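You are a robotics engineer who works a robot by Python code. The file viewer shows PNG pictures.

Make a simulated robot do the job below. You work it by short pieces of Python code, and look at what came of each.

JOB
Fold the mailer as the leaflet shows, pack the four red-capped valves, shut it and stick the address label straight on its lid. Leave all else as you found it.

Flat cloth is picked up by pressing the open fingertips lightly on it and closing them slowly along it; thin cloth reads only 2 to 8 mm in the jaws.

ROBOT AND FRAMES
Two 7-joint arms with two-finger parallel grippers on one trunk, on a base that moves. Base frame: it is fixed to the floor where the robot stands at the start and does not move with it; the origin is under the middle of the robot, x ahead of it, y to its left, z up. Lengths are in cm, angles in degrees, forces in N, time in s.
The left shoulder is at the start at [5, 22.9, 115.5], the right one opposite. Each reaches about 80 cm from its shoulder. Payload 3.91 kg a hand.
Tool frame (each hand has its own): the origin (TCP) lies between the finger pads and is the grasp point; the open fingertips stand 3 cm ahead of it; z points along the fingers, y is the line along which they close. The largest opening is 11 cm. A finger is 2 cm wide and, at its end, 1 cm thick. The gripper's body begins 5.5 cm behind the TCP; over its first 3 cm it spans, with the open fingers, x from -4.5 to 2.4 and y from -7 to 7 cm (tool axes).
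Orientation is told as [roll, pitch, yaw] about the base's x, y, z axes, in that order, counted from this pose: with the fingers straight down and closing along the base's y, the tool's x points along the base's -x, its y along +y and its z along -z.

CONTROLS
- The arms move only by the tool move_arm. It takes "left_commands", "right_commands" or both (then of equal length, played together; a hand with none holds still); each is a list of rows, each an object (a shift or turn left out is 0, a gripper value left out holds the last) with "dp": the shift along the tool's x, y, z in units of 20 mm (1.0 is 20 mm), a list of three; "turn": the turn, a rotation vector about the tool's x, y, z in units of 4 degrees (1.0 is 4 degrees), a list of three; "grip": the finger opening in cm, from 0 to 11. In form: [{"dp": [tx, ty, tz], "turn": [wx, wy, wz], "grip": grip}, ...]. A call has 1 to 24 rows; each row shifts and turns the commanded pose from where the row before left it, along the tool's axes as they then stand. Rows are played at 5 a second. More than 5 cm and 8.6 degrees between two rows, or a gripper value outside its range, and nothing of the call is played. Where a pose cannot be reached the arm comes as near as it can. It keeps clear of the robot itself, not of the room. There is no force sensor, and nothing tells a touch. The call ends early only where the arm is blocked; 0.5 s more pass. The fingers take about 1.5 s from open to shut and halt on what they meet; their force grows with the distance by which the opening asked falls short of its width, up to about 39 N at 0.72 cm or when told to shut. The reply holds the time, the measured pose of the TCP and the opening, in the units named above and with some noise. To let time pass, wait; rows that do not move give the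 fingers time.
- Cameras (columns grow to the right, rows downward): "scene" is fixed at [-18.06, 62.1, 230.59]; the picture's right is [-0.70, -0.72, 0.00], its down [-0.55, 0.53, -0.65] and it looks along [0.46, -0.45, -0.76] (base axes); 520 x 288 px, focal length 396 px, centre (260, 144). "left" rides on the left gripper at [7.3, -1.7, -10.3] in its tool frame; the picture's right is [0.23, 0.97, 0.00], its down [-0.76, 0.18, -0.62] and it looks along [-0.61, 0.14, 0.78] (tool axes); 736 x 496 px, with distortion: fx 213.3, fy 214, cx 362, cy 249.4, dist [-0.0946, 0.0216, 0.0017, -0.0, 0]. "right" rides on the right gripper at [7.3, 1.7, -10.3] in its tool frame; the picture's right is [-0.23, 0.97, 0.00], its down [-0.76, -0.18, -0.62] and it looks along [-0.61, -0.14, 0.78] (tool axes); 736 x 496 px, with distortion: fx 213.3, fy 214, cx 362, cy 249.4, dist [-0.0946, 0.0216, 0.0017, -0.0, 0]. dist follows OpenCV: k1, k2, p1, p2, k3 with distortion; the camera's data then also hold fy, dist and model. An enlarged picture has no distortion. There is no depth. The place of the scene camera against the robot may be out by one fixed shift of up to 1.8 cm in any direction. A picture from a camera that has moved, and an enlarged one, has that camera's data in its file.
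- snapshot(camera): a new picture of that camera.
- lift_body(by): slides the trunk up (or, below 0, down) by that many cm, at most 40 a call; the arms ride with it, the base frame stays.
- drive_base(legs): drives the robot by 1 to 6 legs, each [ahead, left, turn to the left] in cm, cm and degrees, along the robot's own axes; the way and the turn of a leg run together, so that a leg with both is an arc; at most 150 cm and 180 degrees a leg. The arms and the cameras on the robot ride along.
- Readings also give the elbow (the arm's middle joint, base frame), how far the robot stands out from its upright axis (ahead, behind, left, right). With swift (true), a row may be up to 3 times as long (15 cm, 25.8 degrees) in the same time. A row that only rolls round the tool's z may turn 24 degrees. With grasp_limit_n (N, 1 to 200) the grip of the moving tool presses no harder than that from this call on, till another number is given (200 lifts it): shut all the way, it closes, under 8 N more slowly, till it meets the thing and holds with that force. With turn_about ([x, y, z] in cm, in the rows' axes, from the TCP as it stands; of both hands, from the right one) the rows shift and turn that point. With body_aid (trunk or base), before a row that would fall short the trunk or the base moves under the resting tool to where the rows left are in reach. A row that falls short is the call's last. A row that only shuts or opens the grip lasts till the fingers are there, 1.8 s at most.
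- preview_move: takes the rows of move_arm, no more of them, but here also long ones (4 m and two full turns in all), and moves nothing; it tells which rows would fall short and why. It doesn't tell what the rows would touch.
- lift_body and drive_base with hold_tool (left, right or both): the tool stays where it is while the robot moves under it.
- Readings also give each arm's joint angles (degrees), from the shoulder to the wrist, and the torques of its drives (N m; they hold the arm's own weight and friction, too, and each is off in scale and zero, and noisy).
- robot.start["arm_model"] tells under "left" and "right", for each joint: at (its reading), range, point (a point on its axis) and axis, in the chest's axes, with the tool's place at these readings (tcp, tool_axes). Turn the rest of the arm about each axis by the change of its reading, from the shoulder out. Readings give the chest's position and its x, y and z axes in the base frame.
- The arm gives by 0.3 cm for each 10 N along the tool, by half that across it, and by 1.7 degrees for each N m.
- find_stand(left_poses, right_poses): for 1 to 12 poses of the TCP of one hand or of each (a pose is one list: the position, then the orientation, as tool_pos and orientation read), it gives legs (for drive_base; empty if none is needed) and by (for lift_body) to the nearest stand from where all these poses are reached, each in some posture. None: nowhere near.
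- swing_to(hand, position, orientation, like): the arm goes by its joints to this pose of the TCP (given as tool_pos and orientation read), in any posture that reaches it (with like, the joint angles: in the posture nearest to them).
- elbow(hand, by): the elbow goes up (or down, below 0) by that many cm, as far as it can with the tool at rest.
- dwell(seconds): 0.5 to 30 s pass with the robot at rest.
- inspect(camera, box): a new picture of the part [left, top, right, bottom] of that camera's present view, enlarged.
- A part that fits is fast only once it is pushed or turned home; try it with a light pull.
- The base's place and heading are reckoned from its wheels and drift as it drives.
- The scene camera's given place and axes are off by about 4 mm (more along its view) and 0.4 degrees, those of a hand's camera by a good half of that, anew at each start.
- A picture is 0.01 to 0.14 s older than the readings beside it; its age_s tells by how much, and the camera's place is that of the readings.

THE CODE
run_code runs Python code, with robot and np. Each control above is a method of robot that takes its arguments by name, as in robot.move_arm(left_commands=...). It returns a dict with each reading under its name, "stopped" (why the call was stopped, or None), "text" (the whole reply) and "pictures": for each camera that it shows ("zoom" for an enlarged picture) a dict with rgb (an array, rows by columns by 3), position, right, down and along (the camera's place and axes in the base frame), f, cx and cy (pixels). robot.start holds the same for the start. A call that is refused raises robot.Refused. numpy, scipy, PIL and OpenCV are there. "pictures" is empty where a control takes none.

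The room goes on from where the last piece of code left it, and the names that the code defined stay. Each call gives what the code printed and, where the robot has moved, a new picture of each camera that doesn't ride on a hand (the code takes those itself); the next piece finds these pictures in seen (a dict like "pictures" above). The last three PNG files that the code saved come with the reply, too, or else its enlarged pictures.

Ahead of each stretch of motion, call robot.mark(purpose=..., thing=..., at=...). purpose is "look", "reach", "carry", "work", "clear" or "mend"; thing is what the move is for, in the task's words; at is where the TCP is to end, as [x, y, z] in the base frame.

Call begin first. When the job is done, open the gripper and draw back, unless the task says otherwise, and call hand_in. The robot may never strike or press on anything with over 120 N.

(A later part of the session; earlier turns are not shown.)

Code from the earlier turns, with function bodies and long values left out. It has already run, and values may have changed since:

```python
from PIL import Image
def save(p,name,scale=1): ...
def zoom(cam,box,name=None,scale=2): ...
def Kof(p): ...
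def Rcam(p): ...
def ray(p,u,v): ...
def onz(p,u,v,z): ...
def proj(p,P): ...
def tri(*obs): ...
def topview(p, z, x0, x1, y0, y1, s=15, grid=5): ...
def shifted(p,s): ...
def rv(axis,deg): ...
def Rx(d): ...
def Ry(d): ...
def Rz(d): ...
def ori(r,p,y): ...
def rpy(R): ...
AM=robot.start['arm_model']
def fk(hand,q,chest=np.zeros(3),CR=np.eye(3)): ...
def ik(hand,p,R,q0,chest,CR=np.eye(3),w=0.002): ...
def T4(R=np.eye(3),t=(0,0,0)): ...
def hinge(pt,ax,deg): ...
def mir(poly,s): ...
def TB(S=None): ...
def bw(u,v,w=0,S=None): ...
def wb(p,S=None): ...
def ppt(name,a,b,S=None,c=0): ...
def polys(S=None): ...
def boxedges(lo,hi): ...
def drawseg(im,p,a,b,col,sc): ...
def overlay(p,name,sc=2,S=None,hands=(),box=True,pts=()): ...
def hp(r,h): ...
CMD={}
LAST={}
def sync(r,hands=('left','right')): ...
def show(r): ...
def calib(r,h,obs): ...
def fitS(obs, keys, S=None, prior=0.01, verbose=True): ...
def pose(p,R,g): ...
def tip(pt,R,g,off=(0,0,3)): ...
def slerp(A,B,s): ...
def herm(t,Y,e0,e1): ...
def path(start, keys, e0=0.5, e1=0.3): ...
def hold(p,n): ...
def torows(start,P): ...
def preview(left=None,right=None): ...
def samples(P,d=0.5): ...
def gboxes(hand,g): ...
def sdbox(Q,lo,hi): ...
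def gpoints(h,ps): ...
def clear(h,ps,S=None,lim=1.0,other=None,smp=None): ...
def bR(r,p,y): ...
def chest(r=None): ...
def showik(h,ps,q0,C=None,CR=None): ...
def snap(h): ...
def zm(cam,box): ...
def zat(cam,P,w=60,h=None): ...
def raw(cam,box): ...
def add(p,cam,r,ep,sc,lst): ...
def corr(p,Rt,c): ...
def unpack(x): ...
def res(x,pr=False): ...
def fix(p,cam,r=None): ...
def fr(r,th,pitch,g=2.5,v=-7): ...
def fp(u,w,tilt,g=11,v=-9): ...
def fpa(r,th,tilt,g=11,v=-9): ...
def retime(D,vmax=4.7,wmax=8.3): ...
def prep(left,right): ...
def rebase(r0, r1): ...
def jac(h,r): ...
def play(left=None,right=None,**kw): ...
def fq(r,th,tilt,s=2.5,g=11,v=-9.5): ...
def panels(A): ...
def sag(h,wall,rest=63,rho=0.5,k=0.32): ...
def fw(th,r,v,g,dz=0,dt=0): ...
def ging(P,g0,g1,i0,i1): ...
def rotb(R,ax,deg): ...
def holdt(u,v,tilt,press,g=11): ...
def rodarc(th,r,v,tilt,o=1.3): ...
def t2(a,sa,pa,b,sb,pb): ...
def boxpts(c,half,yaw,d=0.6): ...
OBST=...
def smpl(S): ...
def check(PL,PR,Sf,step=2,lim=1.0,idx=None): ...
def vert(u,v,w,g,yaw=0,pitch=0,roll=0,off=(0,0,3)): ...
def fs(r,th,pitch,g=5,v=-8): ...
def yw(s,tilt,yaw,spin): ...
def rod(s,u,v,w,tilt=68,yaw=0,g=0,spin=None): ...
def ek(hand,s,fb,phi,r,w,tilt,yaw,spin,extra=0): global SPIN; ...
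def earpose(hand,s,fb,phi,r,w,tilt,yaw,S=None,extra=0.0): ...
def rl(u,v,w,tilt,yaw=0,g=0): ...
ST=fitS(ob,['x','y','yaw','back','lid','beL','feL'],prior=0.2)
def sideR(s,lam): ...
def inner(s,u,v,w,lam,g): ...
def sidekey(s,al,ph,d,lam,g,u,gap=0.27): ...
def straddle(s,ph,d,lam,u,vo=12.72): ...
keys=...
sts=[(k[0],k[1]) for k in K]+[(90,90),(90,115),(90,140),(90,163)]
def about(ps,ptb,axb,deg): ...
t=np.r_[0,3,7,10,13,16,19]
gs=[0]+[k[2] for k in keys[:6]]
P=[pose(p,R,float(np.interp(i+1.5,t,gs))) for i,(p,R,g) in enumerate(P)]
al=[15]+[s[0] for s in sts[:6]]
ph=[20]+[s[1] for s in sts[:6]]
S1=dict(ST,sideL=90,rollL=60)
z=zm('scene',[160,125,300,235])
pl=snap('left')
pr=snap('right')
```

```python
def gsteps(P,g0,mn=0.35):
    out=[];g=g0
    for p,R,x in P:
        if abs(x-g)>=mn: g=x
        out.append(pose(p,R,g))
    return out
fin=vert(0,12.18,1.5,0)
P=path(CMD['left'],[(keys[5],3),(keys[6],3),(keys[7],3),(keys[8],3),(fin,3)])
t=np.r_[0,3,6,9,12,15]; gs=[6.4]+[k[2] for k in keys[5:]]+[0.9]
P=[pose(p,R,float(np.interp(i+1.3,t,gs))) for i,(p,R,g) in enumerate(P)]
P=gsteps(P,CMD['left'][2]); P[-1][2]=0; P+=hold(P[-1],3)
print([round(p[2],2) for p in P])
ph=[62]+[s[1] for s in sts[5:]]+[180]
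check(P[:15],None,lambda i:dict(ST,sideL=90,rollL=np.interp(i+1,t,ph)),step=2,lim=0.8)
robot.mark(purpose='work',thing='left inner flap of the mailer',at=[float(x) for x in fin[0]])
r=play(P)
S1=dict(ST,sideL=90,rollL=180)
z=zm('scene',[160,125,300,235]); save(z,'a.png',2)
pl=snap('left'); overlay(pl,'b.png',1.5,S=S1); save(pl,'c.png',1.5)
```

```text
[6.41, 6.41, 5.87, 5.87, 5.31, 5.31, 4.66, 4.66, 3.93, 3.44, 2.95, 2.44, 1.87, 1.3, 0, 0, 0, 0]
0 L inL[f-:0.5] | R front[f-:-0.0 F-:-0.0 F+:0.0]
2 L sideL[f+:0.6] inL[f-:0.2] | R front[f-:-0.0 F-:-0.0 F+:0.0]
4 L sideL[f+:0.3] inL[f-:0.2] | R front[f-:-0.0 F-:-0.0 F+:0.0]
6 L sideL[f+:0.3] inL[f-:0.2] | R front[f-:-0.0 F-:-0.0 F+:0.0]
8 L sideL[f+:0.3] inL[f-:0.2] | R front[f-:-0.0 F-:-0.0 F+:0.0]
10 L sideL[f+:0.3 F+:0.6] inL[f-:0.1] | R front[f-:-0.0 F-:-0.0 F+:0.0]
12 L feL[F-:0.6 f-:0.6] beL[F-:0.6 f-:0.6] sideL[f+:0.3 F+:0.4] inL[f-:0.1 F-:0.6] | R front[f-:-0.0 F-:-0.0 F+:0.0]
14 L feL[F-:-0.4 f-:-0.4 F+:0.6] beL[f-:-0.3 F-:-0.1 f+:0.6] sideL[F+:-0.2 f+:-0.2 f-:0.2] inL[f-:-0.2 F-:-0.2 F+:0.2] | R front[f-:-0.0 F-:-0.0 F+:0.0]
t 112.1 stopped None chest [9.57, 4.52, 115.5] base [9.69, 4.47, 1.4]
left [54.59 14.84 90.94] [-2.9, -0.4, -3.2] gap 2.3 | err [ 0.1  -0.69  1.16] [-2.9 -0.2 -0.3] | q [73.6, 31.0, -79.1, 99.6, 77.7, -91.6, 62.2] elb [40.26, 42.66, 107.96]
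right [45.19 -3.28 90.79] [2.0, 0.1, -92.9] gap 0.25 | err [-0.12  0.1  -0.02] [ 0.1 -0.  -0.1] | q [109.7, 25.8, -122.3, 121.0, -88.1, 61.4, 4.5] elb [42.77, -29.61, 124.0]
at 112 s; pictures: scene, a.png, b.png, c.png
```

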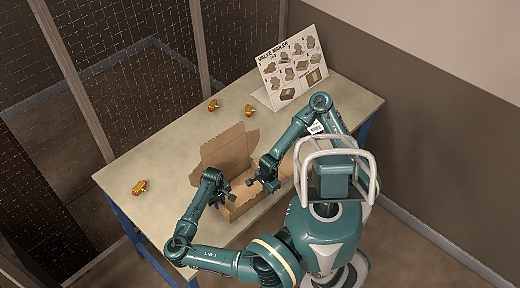

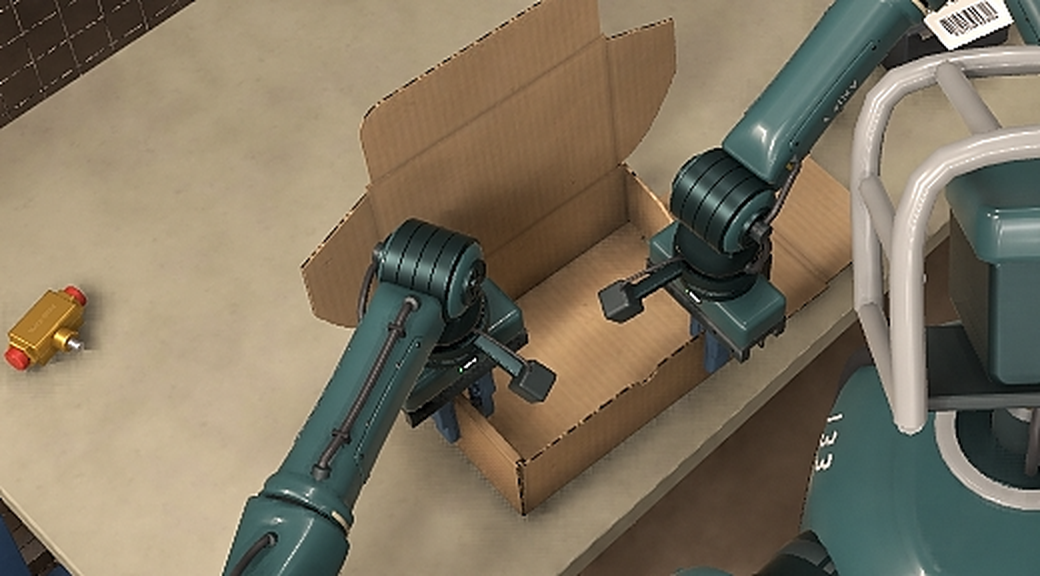

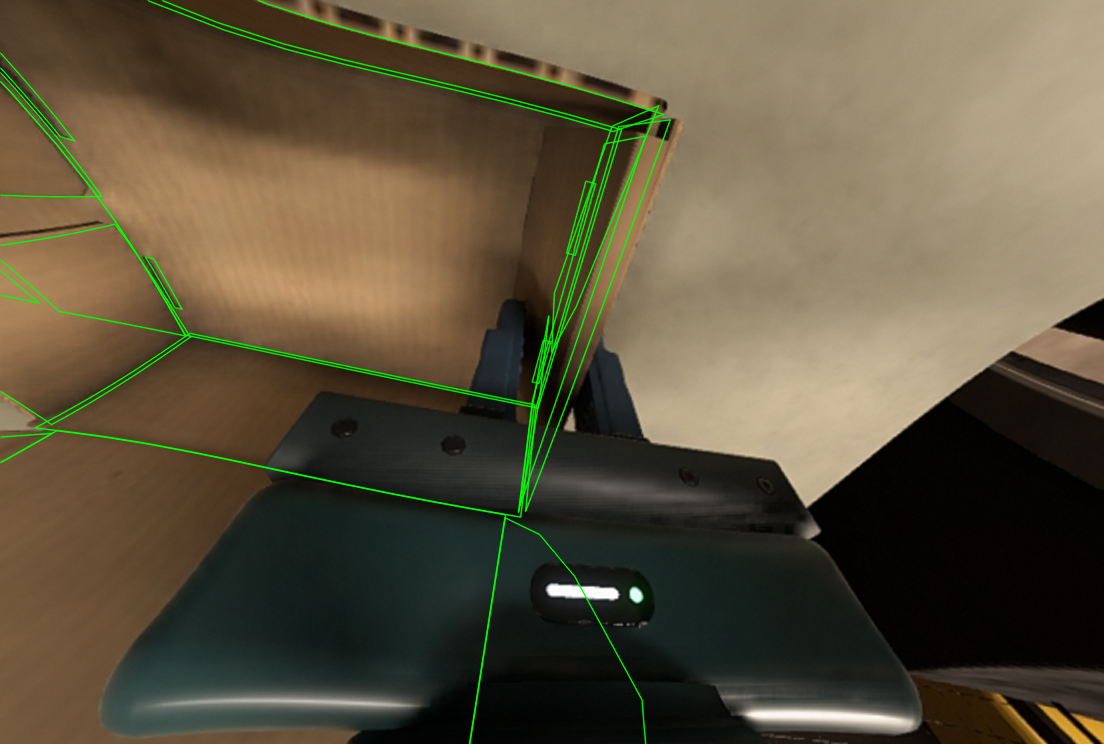

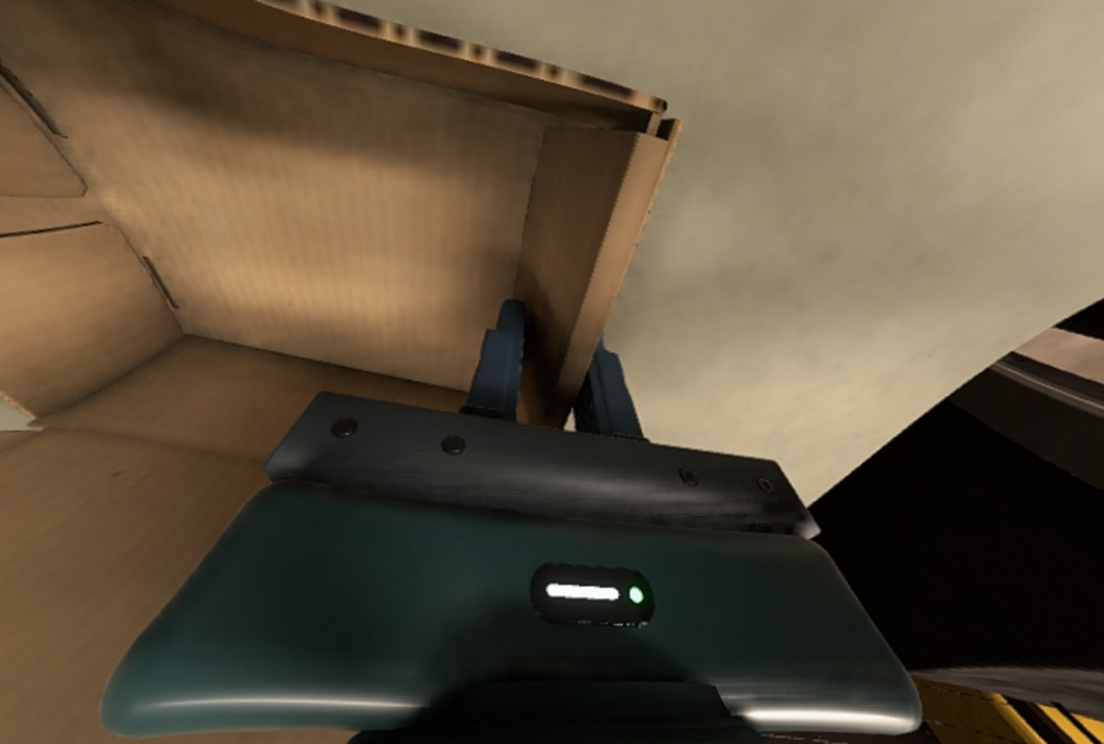

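```python
a=zm('left',[320,50,480,190]); save(a,'a.png',1.5)
b=zm('left',[290,160,450,290]); save(b,'b.png',1.5)
c=zm('scene',[205,185,255,230]); save(c,'c.png',2)
print(LAST['left_joint_torques'] if 'left_joint_torques' in LAST else LAST['text'])
```

```text
t: 112.1
left_tool_pos: [54.59, 14.84, 90.94]
left_orientation: [-2.9, -0.4, -3.2]
left_finger_gap: 2.3
left_joint angles: [73.6, 31.0, -79.1, 99.6, 77.7, -91.6, 62.2]
left_joint torques: [4.31, 6.5, -3.21, -3.21, -1.89, -2.77, -0.16]
left_elbow: [40.26, 42.66, 107.96]
right_tool_pos: [45.19, -3.28, 90.79]
right_orientation: [2.0, 0.1, -92.9]
right_finger_gap: 0.25
right_joint angles: [109.7, 25.8, -122.3, 121.0, -88.1, 61.4, 4.5]
right_joint torques: [10.12, 1.03, 4.56, 0.4, 0.31, 0.36, -0.14]
right_elbow: [42.77, -29.61, 124.0]
left joints allow a turn about the tool's z of: [230.0, -110.0]
trunk travel left (down, up): [-37.3, 13.0]
robot x, y, heading: [9.69, 4.47, 1.4]
stands out: [49.7, 29.5, 43.4, 41.8]
chest position: [9.57, 4.52, 115.5]
chest axes: [[0.9997, 0.0235, 0.0017], [-0.0235, 0.9997, 0.0011], [-0.0017, -0.0012, 1.0]]
at 112 s; pictures: a.png, b.png, c.png
```

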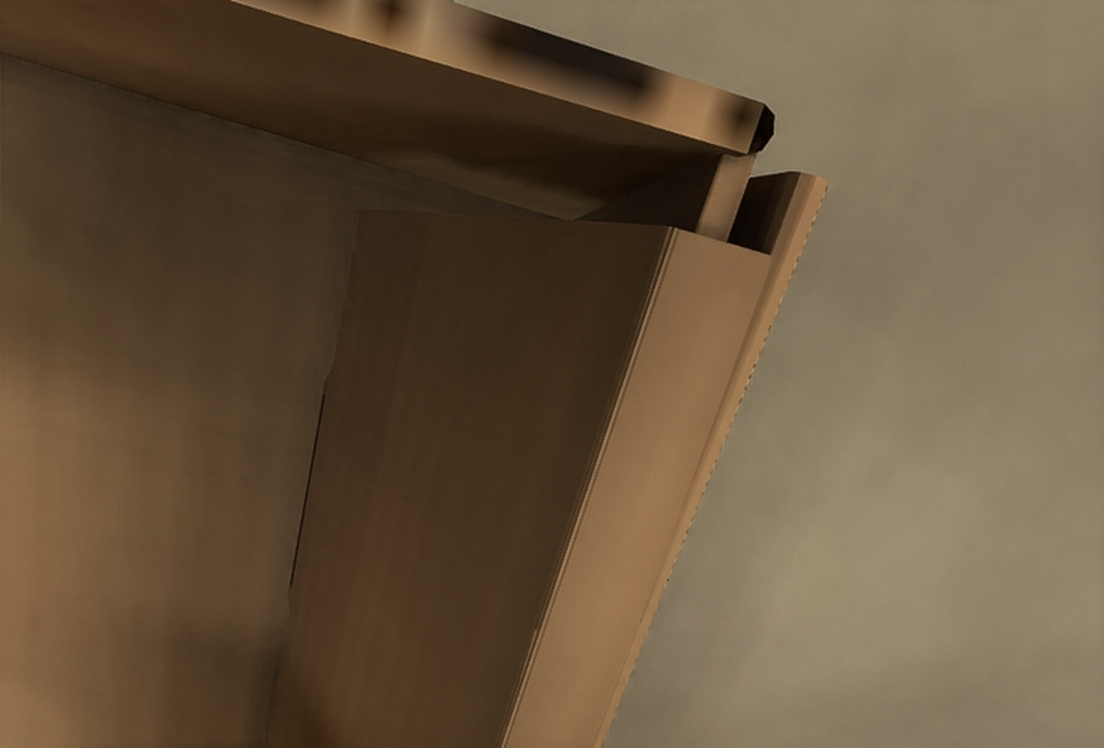

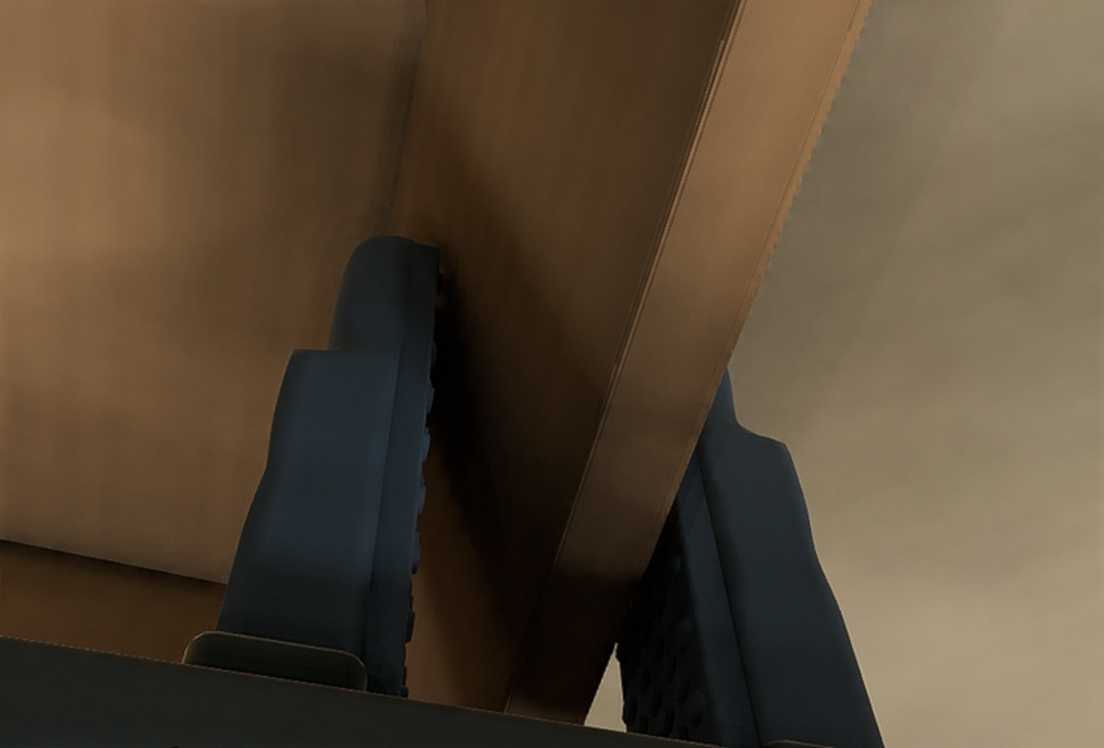

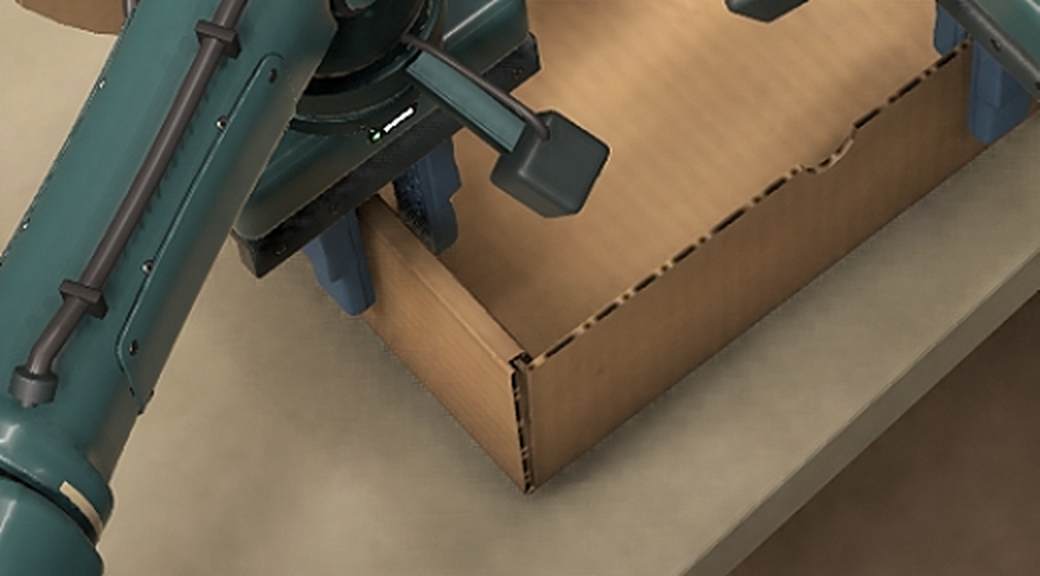

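```python
up=vert(0,12.18,2.9,0)
robot.mark(purpose='work',thing='left inner flap of the mailer',at=[float(x) for x in up[0]])
r=play(path(CMD['left'],[(up,3)])+hold(up,2))
pl=snap('left'); save(pl,'c.png',1.5)
a=zm('left',[320,50,480,190]); save(a,'a.png',1.5)
```

```text
t 113.2 stopped None chest [9.69, 4.47, 115.51] base [9.69, 4.48, 1.5]
left [54.55 15.34 91.13] [-1.7, 0.1, -2.7] gap 2.27 | err [ 0.06 -0.19 -0.05] [-1.7  0.2  0.2] | q [74.2, 30.8, -79.2, 99.8, 77.8, -93.2, 63.1] elb [40.67, 42.45, 108.25]
right [45.25 -3.01 90.87] [2.2, 0.7, -92.5] gap 0.25 | err [-0.06  0.37  0.06] [ 0.7 -0.2  0.3] | q [109.7, 25.9, -122.0, 121.2, -88.2, 60.9, 4.2] elb [42.78, -29.8, 123.8]
at 113 s; pictures: scene, c.png, a.png
```

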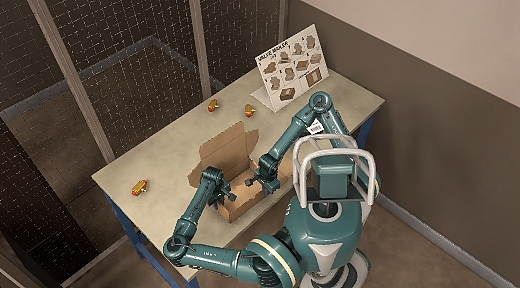

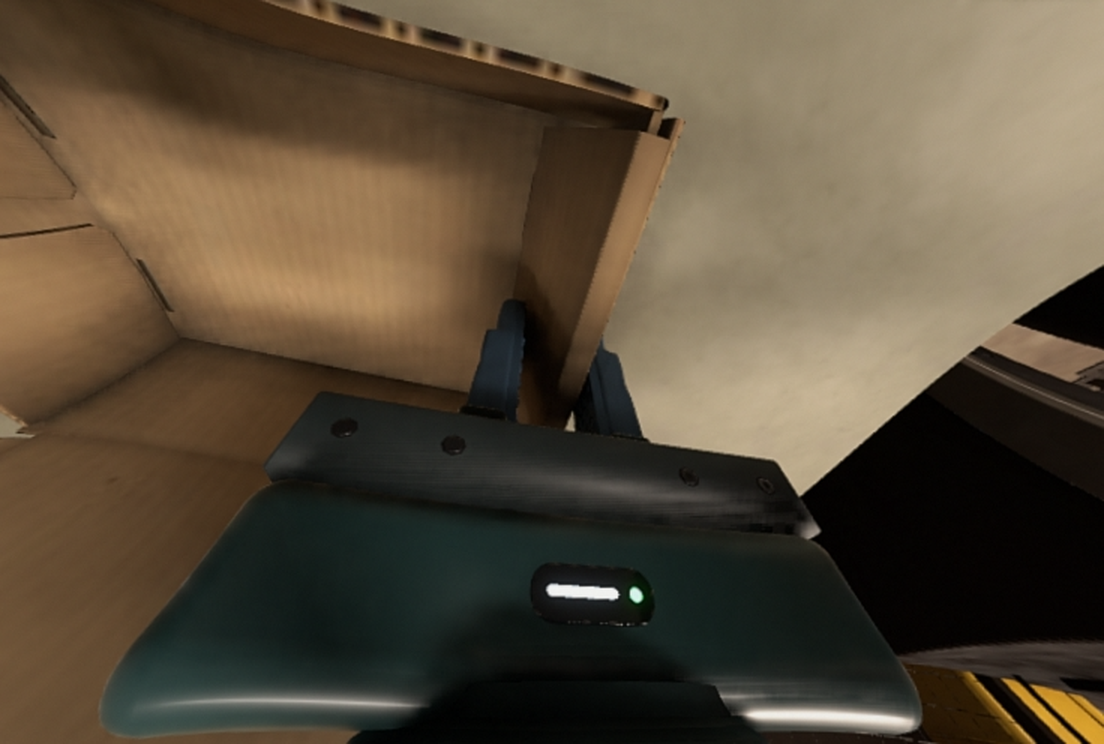

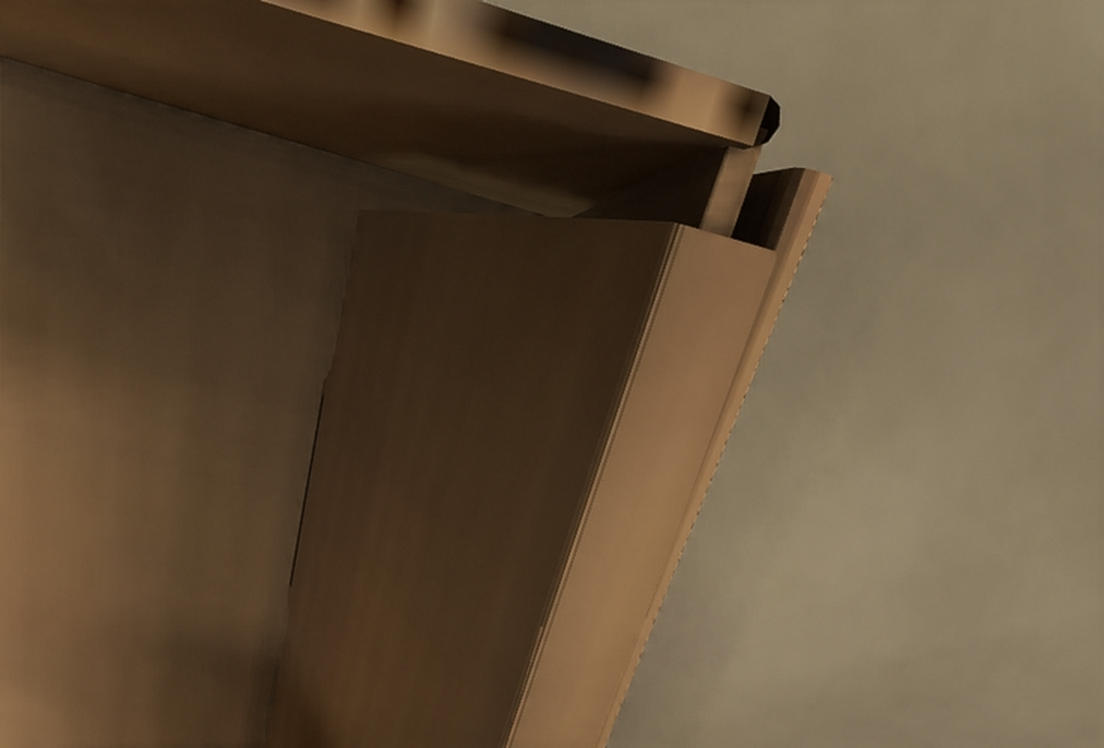

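```python
from PIL import ImageEnhance
a=zm('left',[325,70,405,190]); im=np.clip(a['rgb'].astype(float)*2.2,0,255).astype(np.uint8); Image.fromarray(im).resize((int(im.shape[1]*1.5),int(im.shape[0]*1.5)),Image.LANCZOS).save('a.png')
b=zm('left',[400,55,470,105]); im=np.clip(b['rgb'].astype(float)*1.6,0,255).astype(np.uint8); Image.fromarray(im).resize((int(im.shape[1]*1.5),int(im.shape[0]*1.5)),Image.LANCZOS).save('b.png')
c=zm('scene',[222,205,242,225]); save(c,'c.png',2)
print(wb(a['position']), a['rgb'].shape, a['f'], b['f'])
```

```text
[-7.40386979 10.37753951 16.41264013] (499, 736, 3) 803.2 1709.4
at 113 s; pictures: a.png, b.png, c.png
```

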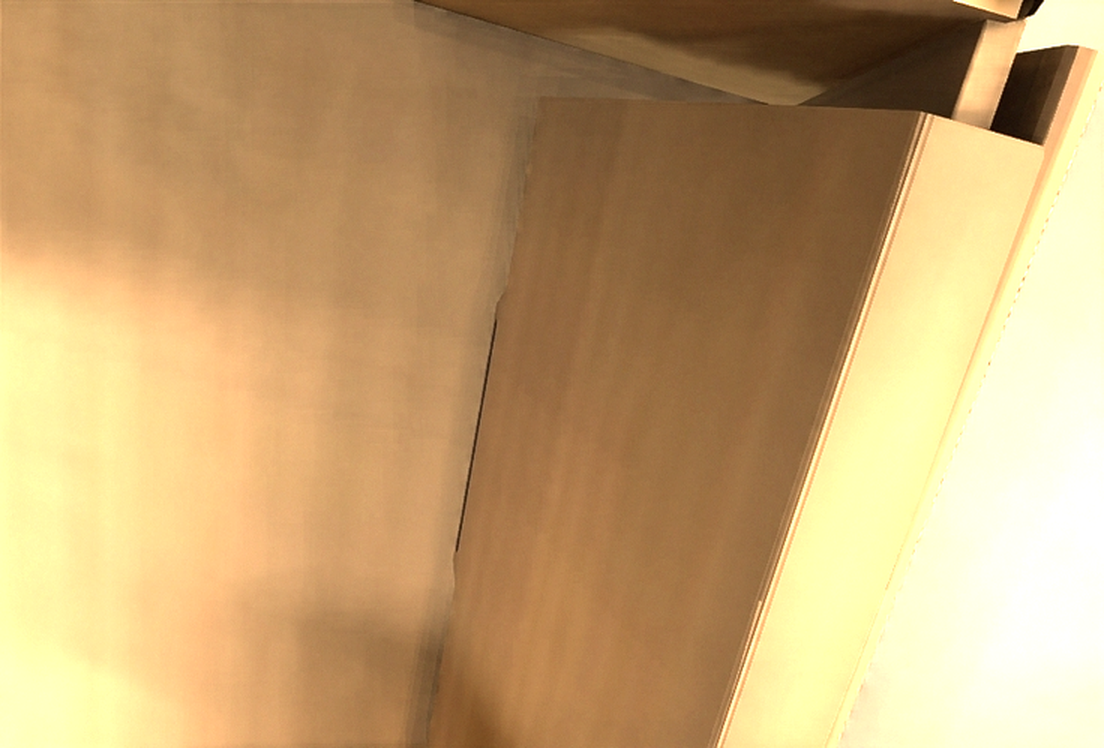

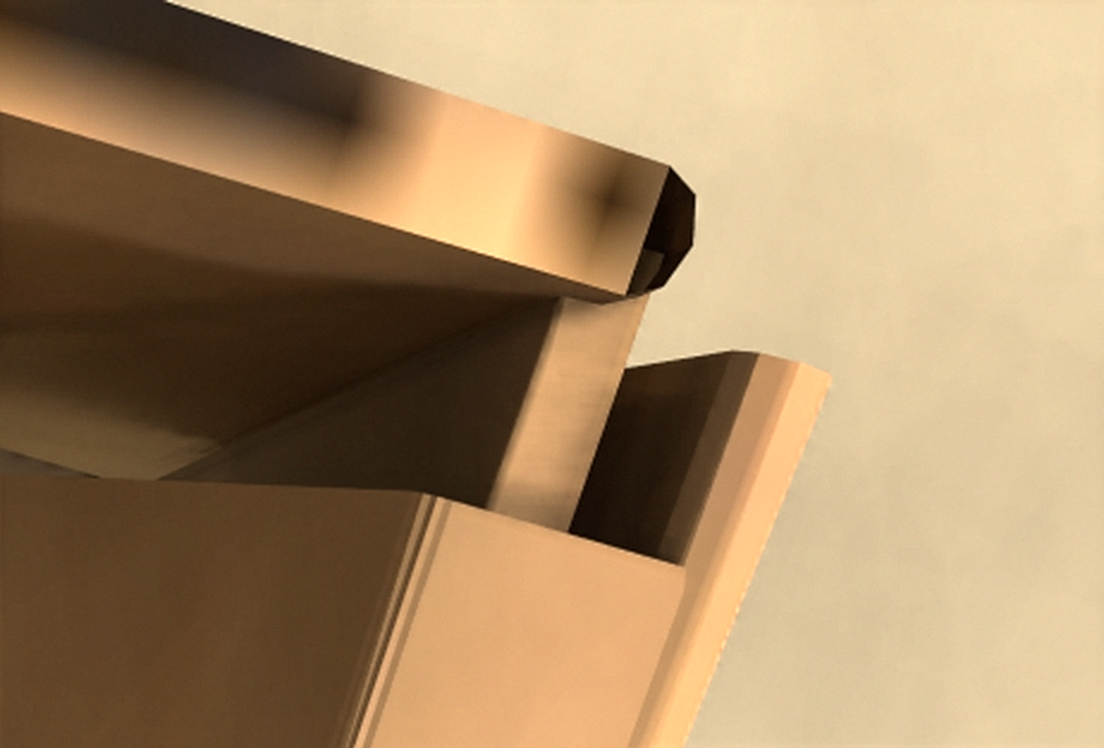

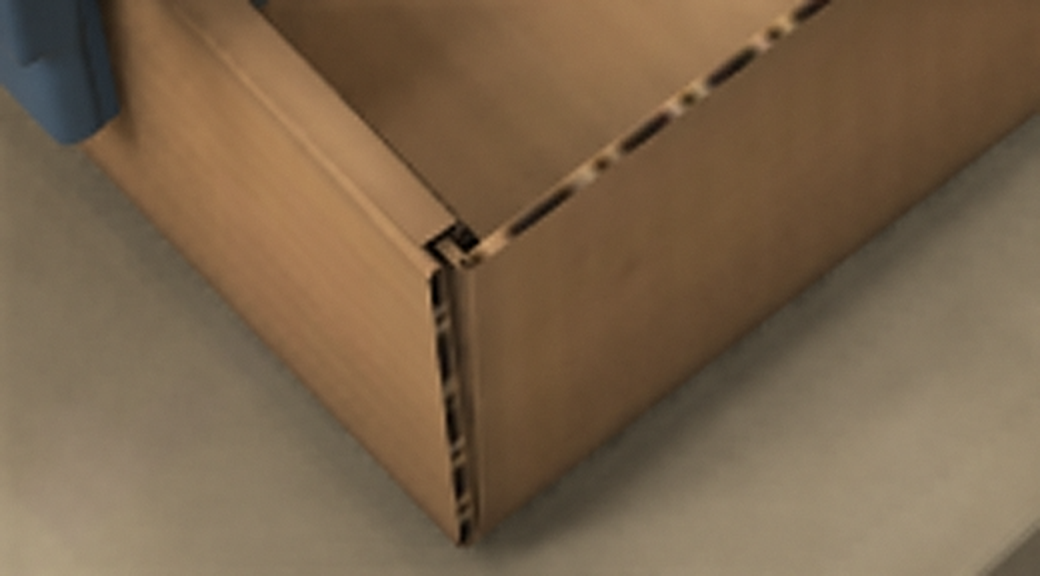

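```python
a1=vert(0,11.35,2.5,3.5); a2=vert(0,11.2,0.4,3.5); a3=vert(0,11.45,0.4,0)
P=path(CMD['left'],[(a1,2),(a2,3)])+[pose(a2[0],a2[1],0)]+path(a2,[(a3,3)])+hold(a3,2)
robot.mark(purpose='work',thing='left inner flap of the mailer',at=[float(x) for x in a3[0]])
r=play(P)
pl=snap('left'); save(pl,'c.png',1.5)
a=zm('left',[300,50,480,200]); save(a,'a.png',1.5)
```

```text
t 116.0 stopped None chest [9.65, 4.43, 115.51] base [9.69, 4.48, 1.4]
left [54.76 15.1  88.79] [0.0, -0.1, -2.8] gap 0.87 | err [0.31 0.29 0.11] [-0.  -0.1  0.1] | q [72.3, 29.4, -81.0, 97.9, 74.7, -92.2, 62.7] elb [40.82, 41.71, 107.41]
right [45.09 -3.51 90.76] [1.7, -0.1, -93.2] gap 0.25 | err [-0.22 -0.13 -0.05] [-0.1  0.3 -0.4] | q [109.8, 26.4, -122.4, 121.5, -87.9, 61.5, 4.4] elb [42.7, -29.87, 124.06]
at 116 s; pictures: scene, c.png, a.png
```

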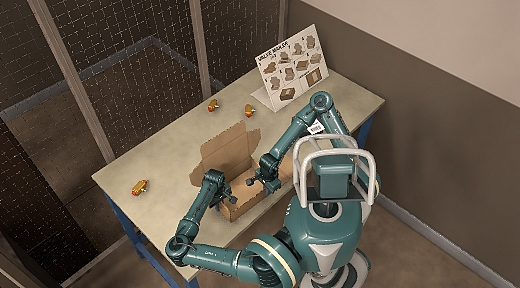

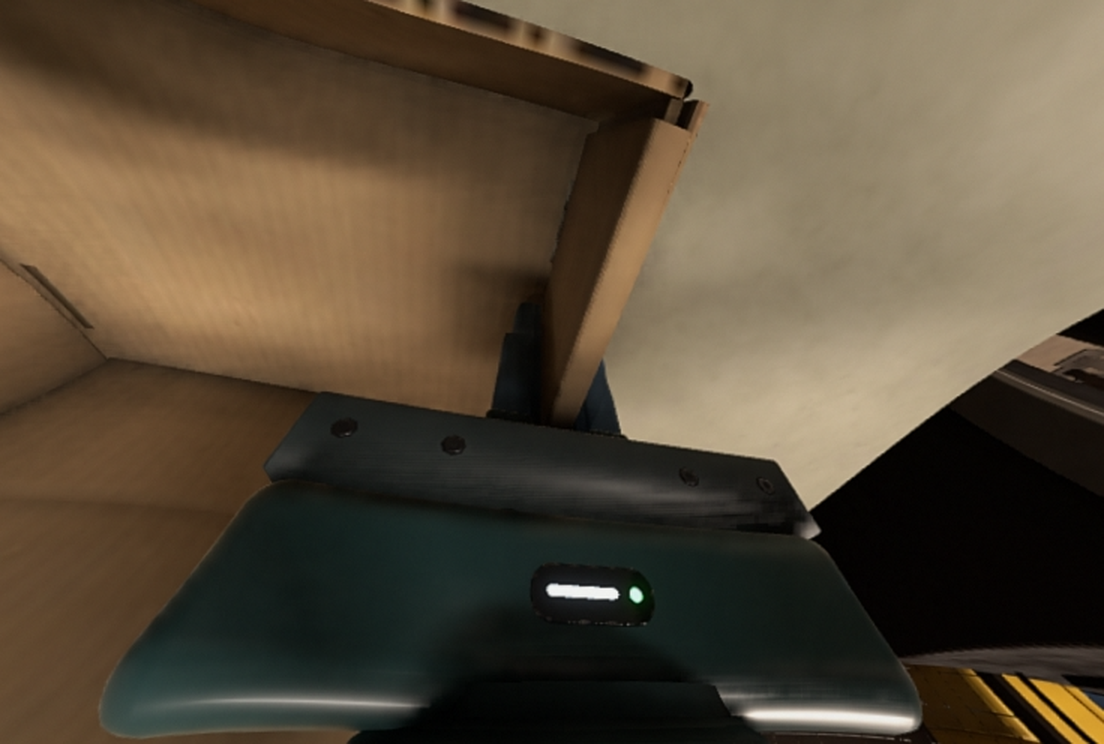

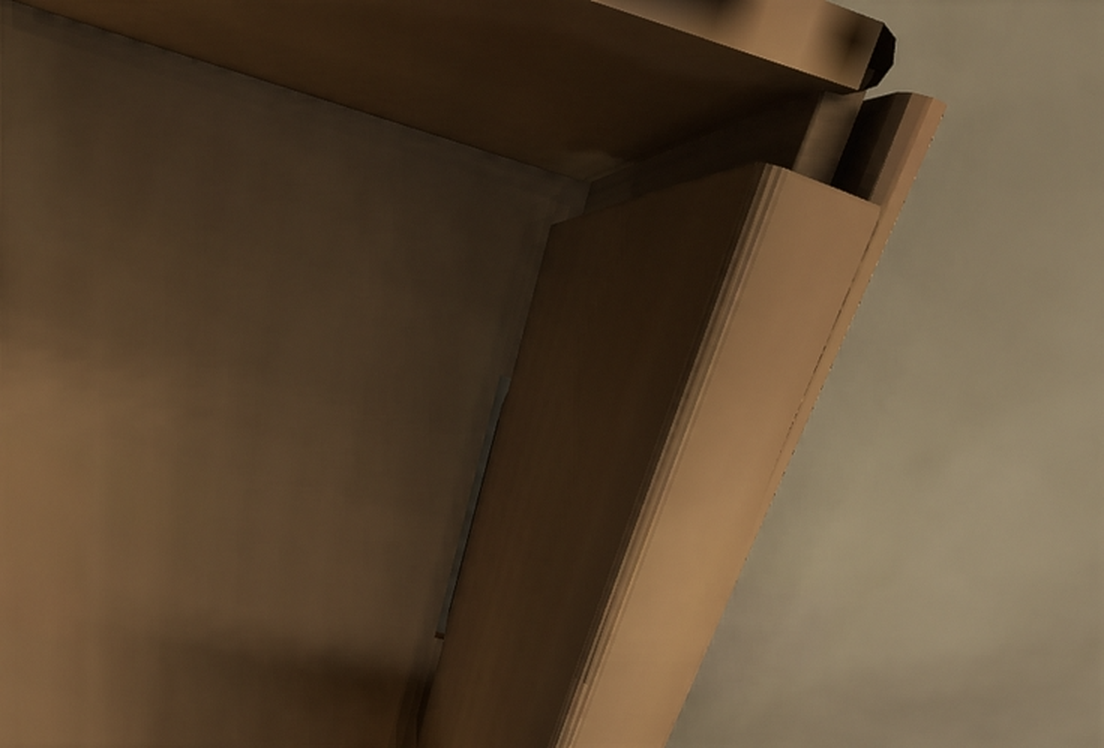

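```python
print(OBST.keys())
ST.update(sideL=90,rollL=180)
z=zm('scene',[150,105,310,240]); overlay(z,'a.png',2,hands=[])
```

```text
dict_keys(['V2', 'disp', 'V1', 'V3'])
at 116 s; pictures: a.png
```

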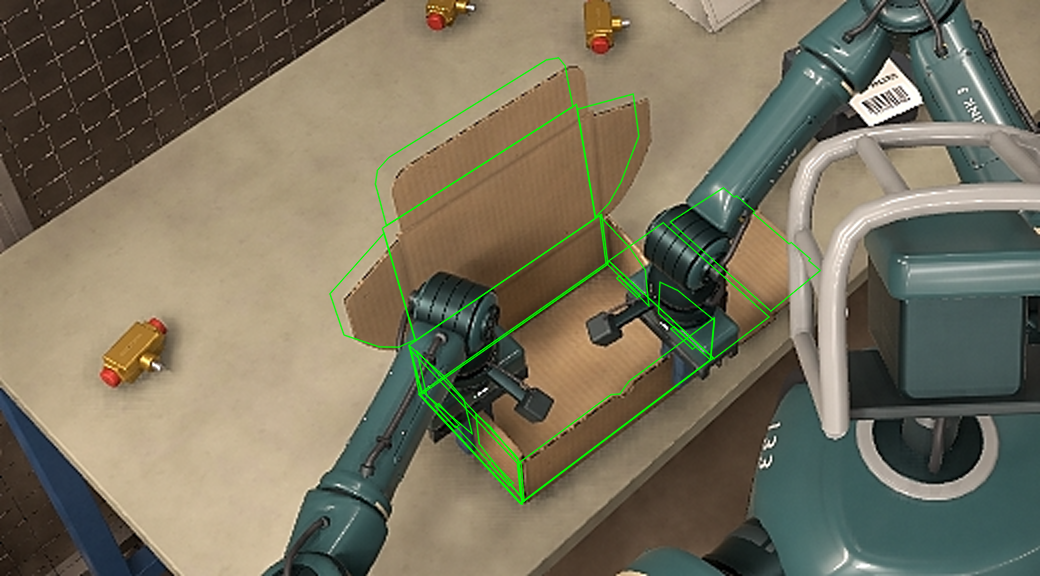

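```python
def TB(S=None):
    S=S or ST; return T4(Rz(S['yaw']),(S['x'],S['y'],S['z']))@hinge((0,12.64,-0.28),(1,0,0),-S.get('rl',0.))
ST.update(back=89,front=88)
ST0=dict(ST)
r0=pose(*CMD['right']); l0=pose(*CMD['left'])
ro=pose(r0[0]+[0,0,0.1],r0[1],2.4); r1=pose(r0[0]+[0,0,6.8],r0[1],2.4)
ST.update(y=13.4,yaw=0.)
Hf=vert(0.1,12.18,0.48,0); Hr=about(Hf,(0,12.64,-0.28),(1,0,0),-10); Hr[0]=Hr[0]+[0,0,0.12]
Hm=pose((l0[0]+Hf[0])/2+[0,0,0.6],slerp(l0[1],Hr[1],0.5),0)
R3=inner(-1,-2.3,31,3.6,52,0); R4=inner(-1,-2.3,24.4,2.6,52,0)
R2=tip(bw(-5,-28.5,11.5),slerp(r1[1],R3[1],0.6),0)
PR=hold(ro,2)+path(ro,[(r1,3),(R2,8),(R3,6)])
PL=hold(l0,5)+path(l0,[(Hm,5),(Hr,5)]); PL+=hold(Hr,len(PR)-len(PL))
def Sf(i):
    f=np.clip((PL[i][0][1]-l0[0][1])/(Hr[0][1]-l0[0][1]),0,1)
    return dict(ST,y=ST0['y']+f*(13.4-ST0['y']),yaw=ST0['yaw']*(1-f),rl=10*f)
check(PL,PR,Sf,step=1,lim=1.5)
preview(PL,PR)
q=showik('right',R3,LAST['right_joint angles']); q=showik('right',R4,q)
```

```text
0 L base[f+:0.4 f-:0.4] feL[f+:-0.1 F+:-0.1 f-:0.1] beL[F+:-0.1 f+:-0.1 F-:0.1] sideL[F+:-0.6 f+:-0.1 f-:0.9] inL[F+:-0.5 f+:-0.5 f-:0.5] table:0.68 | R front[F-:1.2 f-:1.2 F+:1.2]
1 L base[f+:0.4 f-:0.4] feL[f+:-0.1 F+:-0.1 f-:0.1] beL[F+:-0.1 f+:-0.1 F-:0.1] sideL[F+:-0.6 f+:-0.1 f-:0.9] inL[F+:-0.5 f+:-0.5 f-:0.5] table:0.68 | R front[F-:1.2 f-:1.2 F+:1.2]
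2 L base[f+:0.4 f-:0.4] feL[f+:-0.1 F+:-0.1 f-:0.1] beL[F+:-0.1 f+:-0.1 F-:0.1] sideL[F+:-0.6 f+:-0.1 f-:0.9] inL[F+:-0.5 f+:-0.5 f-:0.5] table:0.68 | R front[f-:1.1 f+:1.3 F-:1.3]
3 L base[f+:0.4 f-:0.4] feL[f+:-0.1 F+:-0.1 f-:0.1] beL[F+:-0.1 f+:-0.1 F-:0.1] sideL[F+:-0.6 f+:-0.1 f-:0.9] inL[F+:-0.5 f+:-0.5 f-:0.5] table:0.68 | R front[f-:1.0 f+:1.4]
4 L base[f+:0.4 f-:0.4] feL[f+:-0.1 F+:-0.1 f-:0.1] beL[F+:-0.1 f+:-0.1 F-:0.1] sideL[F+:-0.6 f+:-0.1 f-:0.9] inL[F+:-0.5 f+:-0.5 f-:0.5] table:0.68 | R 
5 L base[f+:0.5 f-:0.5] feL[f+:-0.1 F+:-0.1 F-:0.0] beL[f+:-0.1 F+:-0.0 F-:0.0] sideL[F+:-0.6 f+:-0.1 F-:0.9] inL[f+:-0.5 F+:-0.5 F-:0.5] table:0.77 | R 
6 L base[f+:0.6 f-:0.6] feL[F-:-0.0 f-:-0.0 f+:-0.0] beL[F-:-0.0 f-:-0.0 f+:0.0] sideL[F+:-0.7 f+:-0.2 F-:0.8] inL[f+:-0.4 F+:-0.4 F-:0.4] table:0.92 | R 
7 L base[f+:0.8 f-:0.8] feL[F-:-0.1 f-:-0.1 f+:0.0] beL[F-:-0.1 f-:-0.1 f+:0.1] sideL[F+:-0.7 f+:-0.3 F-:0.7] inL[f+:-0.4 F+:-0.4 F-:0.3] table:1.08 | R 
8 L base[f+:0.9 f-:0.9] feL[F-:-0.2 f-:-0.1 f+:0.1] beL[F-:-0.2 f-:-0.2 f+:0.1] sideL[F+:-0.7 f+:-0.3 F-:0.7] inL[f+:-0.3 F+:-0.3 F-:0.3] table:1.20 | R 
9 L base[f+:1.0 f-:1.0] feL[F-:-0.2 f-:-0.2 f+:0.2] beL[F-:-0.2 f-:-0.2 f+:0.2] sideL[F+:-0.6 f+:-0.4 F-:0.6] inL[f+:-0.2 F+:-0.2 F-:0.2] table:1.24 | R 
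10 L base[f+:0.9 f-:0.9] feL[F-:-0.3 f-:-0.3 f+:0.3] beL[F-:-0.3 f-:-0.3 f+:0.3] sideL[F+:-0.5 f+:-0.5 F-:0.5] inL[f+:-0.2 F+:-0.2 F-:0.1] table:1.19 | R 
11 L base[f+:0.8 f-:0.8] feL[f-:-0.4 F-:-0.4 f+:0.4] beL[F-:-0.4 f-:-0.4 f+:0.4] sideL[f+:-0.5 F+:-0.4 F-:0.4] inL[f+:-0.1 F+:-0.1 F-:0.1] table:1.08 | R 
12 L base[f-:0.7 f+:0.7] feL[f-:-0.4 F-:-0.4 F+:0.5] beL[F-:-0.5 f-:-0.5 F+:0.5] sideL[F+:-0.4 f+:-0.3 f-:0.3] inL[f-:-0.0 F-:-0.0 F+:0.0] table:0.95 | R 
13 L base[f-:0.6 f+:0.6] feL[f-:-0.3 F-:-0.3 F+:0.5] beL[F-:-0.6 f-:-0.4 F+:0.5] sideL[F+:-0.3 f+:-0.3 f-:0.3] inL[f-:-0.1 F-:-0.1 F+:0.1] table:0.84 | R 
14 L base[f+:0.6 f-:0.6] feL[f-:-0.3 F-:-0.3 f+:0.6] beL[F-:-0.6 f-:-0.4 F+:0.6] sideL[f+:-0.2 F+:-0.2 F-:0.2] inL[f-:-0.2 F-:-0.2 F+:0.2] table:0.77 | R 
15 L base[f+:0.6 f-:0.6] feL[f-:-0.3 F-:-0.3 f+:0.6] beL[F-:-0.6 f-:-0.4 F+:0.6] sideL[f+:-0.2 F+:-0.2 F-:0.2] inL[f-:-0.2 F-:-0.2 F+:0.2] table:0.77 | R 
16 L base[f+:0.6 f-:0.6] feL[f-:-0.3 F-:-0.3 f+:0.6] beL[F-:-0.6 f-:-0.4 F+:0.6] sideL[f+:-0.2 F+:-0.2 F-:0.2] inL[f-:-0.2 F-:-0.2 F+:0.2] table:0.77 | R 
17 L base[f+:0.6 f-:0.6] feL[f-:-0.3 F-:-0.3 f+:0.6] beL[F-:-0.6 f-:-0.4 F+:0.6] sideL[f+:-0.2 F+:-0.2 F-:0.2] inL[f-:-0.2 F-:-0.2 F+:0.2] table:0.77 | R 
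18 L base[f+:0.6 f-:0.6] feL[f-:-0.3 F-:-0.3 f+:0.6] beL[F-:-0.6 f-:-0.4 F+:0.6] sideL[f+:-0.2 F+:-0.2 F-:0.2] inL[f-:-0.2 F-:-0.2 F+:0.2] table:0.77 | R 
preview(20): every row is in reach
  q [  43.   71.  -57.  101.  -54.   62. -170.] err 0.01 elbow [ 25. -47. 108.]
  q [  45.   64.  -61.  105.  -62.   56. -160.] err 0.00 elbow [ 27. -45. 106.]
at 116 s; pictures: scene
```

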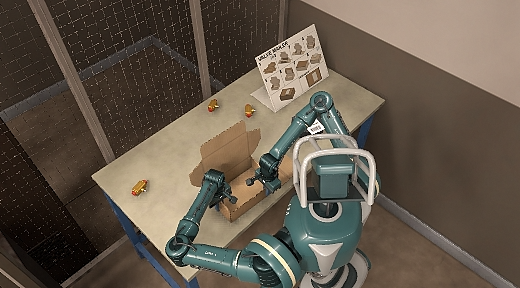

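```python
def rkeys():
    K=[inner(-1,-2.2,23.32,5.4,52,0),inner(-1,-1.6,19.43,9.82,50,0)]
    for (u,v,w,lam,g) in [(-1,15.6,10.94,46,2.5),(-0.5,12.32,10.14,42,5.0),(0,11.22,8.47,36,6.5),(0,10.37,6.79,28,5.96),(0,10.32,5.34,20,5.11),(0,10.72,3.85,11,4.08)]:
        K.append(tip(bw(u,-v,w),sideR(-1,lam),g))
    return K
RK=rkeys()
seq=[r1,R2,R3,R4]+RK+[vert(0,-11.2,0.4,3.5)]
r_=robot.preview_move(right_commands=torows(CMD['right'],seq)); print(r_['text'][:800])
q=LAST['right_joint angles']
for p in PR[::2]+[R4]+RK: q=showik('right',p,q)
print(AM['right']['range'])
```

```text
every row is in reach
  q [ 110.   26. -122.  121.  -88.   61.    4.] err 0.00 elbow [ 43. -30. 124.]
  q [ 112.   27. -120.  122.  -85.   63.    3.] err 0.00 elbow [ 42. -30. 125.]
  q [ 117.   29. -116.  122.  -78.   68.   -0.] err 0.00 elbow [ 41. -31. 127.]
  q [ 118.   35. -116.  126.  -81.   67.   -7.] err 0.00 elbow [ 39. -34. 127.]
  q [ 119.   50. -118.  132.  -87.   62.  -27.] err 0.00 elbow [ 35. -41. 125.]
  q [ 118.   68. -119.  133.  -86.   56.  -61.] err 0.00 elbow [ 28. -46. 121.]
  q [ 115.   78. -118.  128.  -75.   52.  -96.] err 0.00 elbow [ 24. -48. 118.]
  q [ 108.   80. -118.  120.  -62.   49. -127.] err 0.00 elbow [ 23. -48. 117.]
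  q [  97.   77. -115.  110.  -46.   48. -160.] err 0.00 elbow [ 25. -48. 116.]
  q [  43.   71.  -57.  101.  -54.   62. -170.] err 0.01 elbow [ 25. -47. 108.]
  q [  45.   64.  -61.  105.  -62.   56. -160.] err 0.00 elbow [ 27. -45. 106.]
  q [  48.   64.  -60.  108.  -63.   57. -155.] err 0.00 elbow [ 28. -45. 106.]
  q [  57.   59.  -61.  111.  -69.   60. -141.] err 0.00 elbow [ 31. -44. 107.]
  q [  63.   52.  -64.  111.  -76.   62. -130.] err 0.00 elbow [ 34. -41. 107.]
  q [  66.   45.  -67.  109.  -83.   64. -122.] err 0.00 elbow [ 37. -39. 107.]
  q [  69.   41.  -71.  107.  -87.   67. -118.] err 0.00 elbow [ 39. -37. 107.]
  q [  72.   35.  -75.  105.  -92.   72. -113.] err 0.00 elbow [ 41. -34. 108.]
  q [  75.   31.  -79.  102.  -96.   77. -110.] err 0.00 elbow [ 42. -32. 109.]
  q [  77.   26.  -83.  100.  -98.   83. -107.] err 0.00 elbow [ 43. -30. 109.]
[[-66.0, 170.0], [-23.0, 147.0], [-147.0, 147.0], [2.0, 144.0], [-164.0, 164.0], [-115.0, 115.0], [-172.0, 172.0]]
at 116 s; pictures: scene
```

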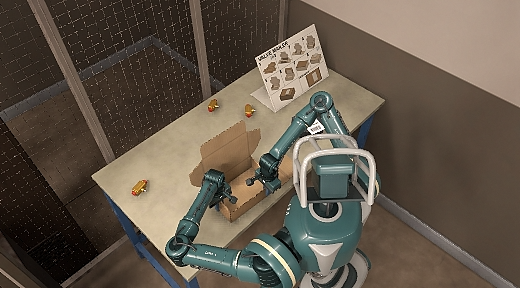

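```python
def spin(ps,deg): return pose(ps[0],ps[1]@Rz(deg),ps[2])
R3=spin(inner(-1,-2.3,31,3.6,52,0),22); R4=spin(inner(-1,-2.3,24.4,2.6,52,0),22)
print(rpy(R3[1]), R3[1][:,0])
R2=tip(bw(-5,-28.5,11.5),slerp(r1[1],R3[1],0.6),0)
PR=hold(ro,2)+path(ro,[(r1,3),(R2,7),(R3,5)])
PL=hold(l0,5)+path(l0,[(Hm,4),(Hr,4)]); PL+=hold(Hr,len(PR)-len(PL))
for i in range(len(PR)): 
    c=clear('right',PR[i],smp=smpl(Sf(i)),lim=1.5)
    if c: print(i,c)
q=LAST['right_joint angles']
for p in PR[::3]+[R3,R4]: q=showik('right',p,q)
print(clear('right',R4,smp=smpl(dict(ST,rl=10)),lim=2))
```

```text
[ 49.88104741  17.16917226 -13.96845979] [-0.92718385  0.23063085  0.29519402]
0 front[F-:1.2 f-:1.2 F+:1.2]
1 front[F-:1.2 f-:1.2 F+:1.2]
2 front[f-:1.1 f+:1.3 F-:1.3]
3 front[f-:1.0 f+:1.4]
14 inR[f+:1.4]
  q [ 110.   26. -122.  121.  -88.   61.    4.] err 0.00 elbow [ 43. -30. 124.]
  q [ 115.   28. -118.  122.  -80.   66.    1.] err 0.00 elbow [ 41. -31. 127.]
  q [ 118.   37. -116.  126.  -80.   66.   -8.] err 0.00 elbow [ 39. -35. 127.]
  q [ 117.   65. -118.  131.  -83.   58.  -50.] err 0.00 elbow [ 29. -45. 121.]
  q [ 110.   78. -116.  122.  -66.   53.  -99.] err 0.00 elbow [ 24. -48. 117.]
  q [  91.   75. -112.  105.  -42.   51. -149.] err 0.00 elbow [ 26. -48. 115.]
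  q [  87.   73. -110.  101.  -37.   53. -159.] err 0.00 elbow [ 27. -47. 114.]
  q [  86.   66. -112.  105.  -40.   42. -152.] err 0.00 elbow [ 30. -45. 114.]
inR[F+:-0.3 F-:0.9 f+:1.1] table:1.85
at 116 s; pictures: none, as the robot has not moved
```

```python
robot.mark(purpose='reach',thing='right side flap of the mailer',at=[float(x) for x in R3[0]])
r=play(PL,PR)
S1=dict(ST,rl=10)
z=zm('scene',[140,115,300,250]); overlay(z,'a.png',2,S=S1)
pr=snap('right'); overlay(pr,'b.png',1.5,S=S1); pl=snap('left'); overlay(pl,'c.png',1.5,S=S1)
```

```text
t 120.4 stopped None chest [9.76, 4.55, 115.53] base [9.69, 4.48, 1.5]
left [54.19 26.24 88.8 ] [-10.1, 0.0, 0.0] gap 0.86 | err [ 0.22  0.   -0.1 ] [-0.1  0.   0. ] | q [67.0, 51.5, -75.0, 103.6, 82.2, -82.5, 48.4] elb [32.79, 51.18, 108.19]
right [ 51.5  -19.85  90.62] [49.8, 17.4, -13.9] gap 0.0 | err [-0.07  0.11 -0.11] [-0.   0.2  0.1] | q [89.7, 72.5, -114.2, 100.6, -35.4, 52.1, -160.5] elb [26.85, -46.57, 114.74]
at 120 s; pictures: scene, a.png, b.png, c.png
```

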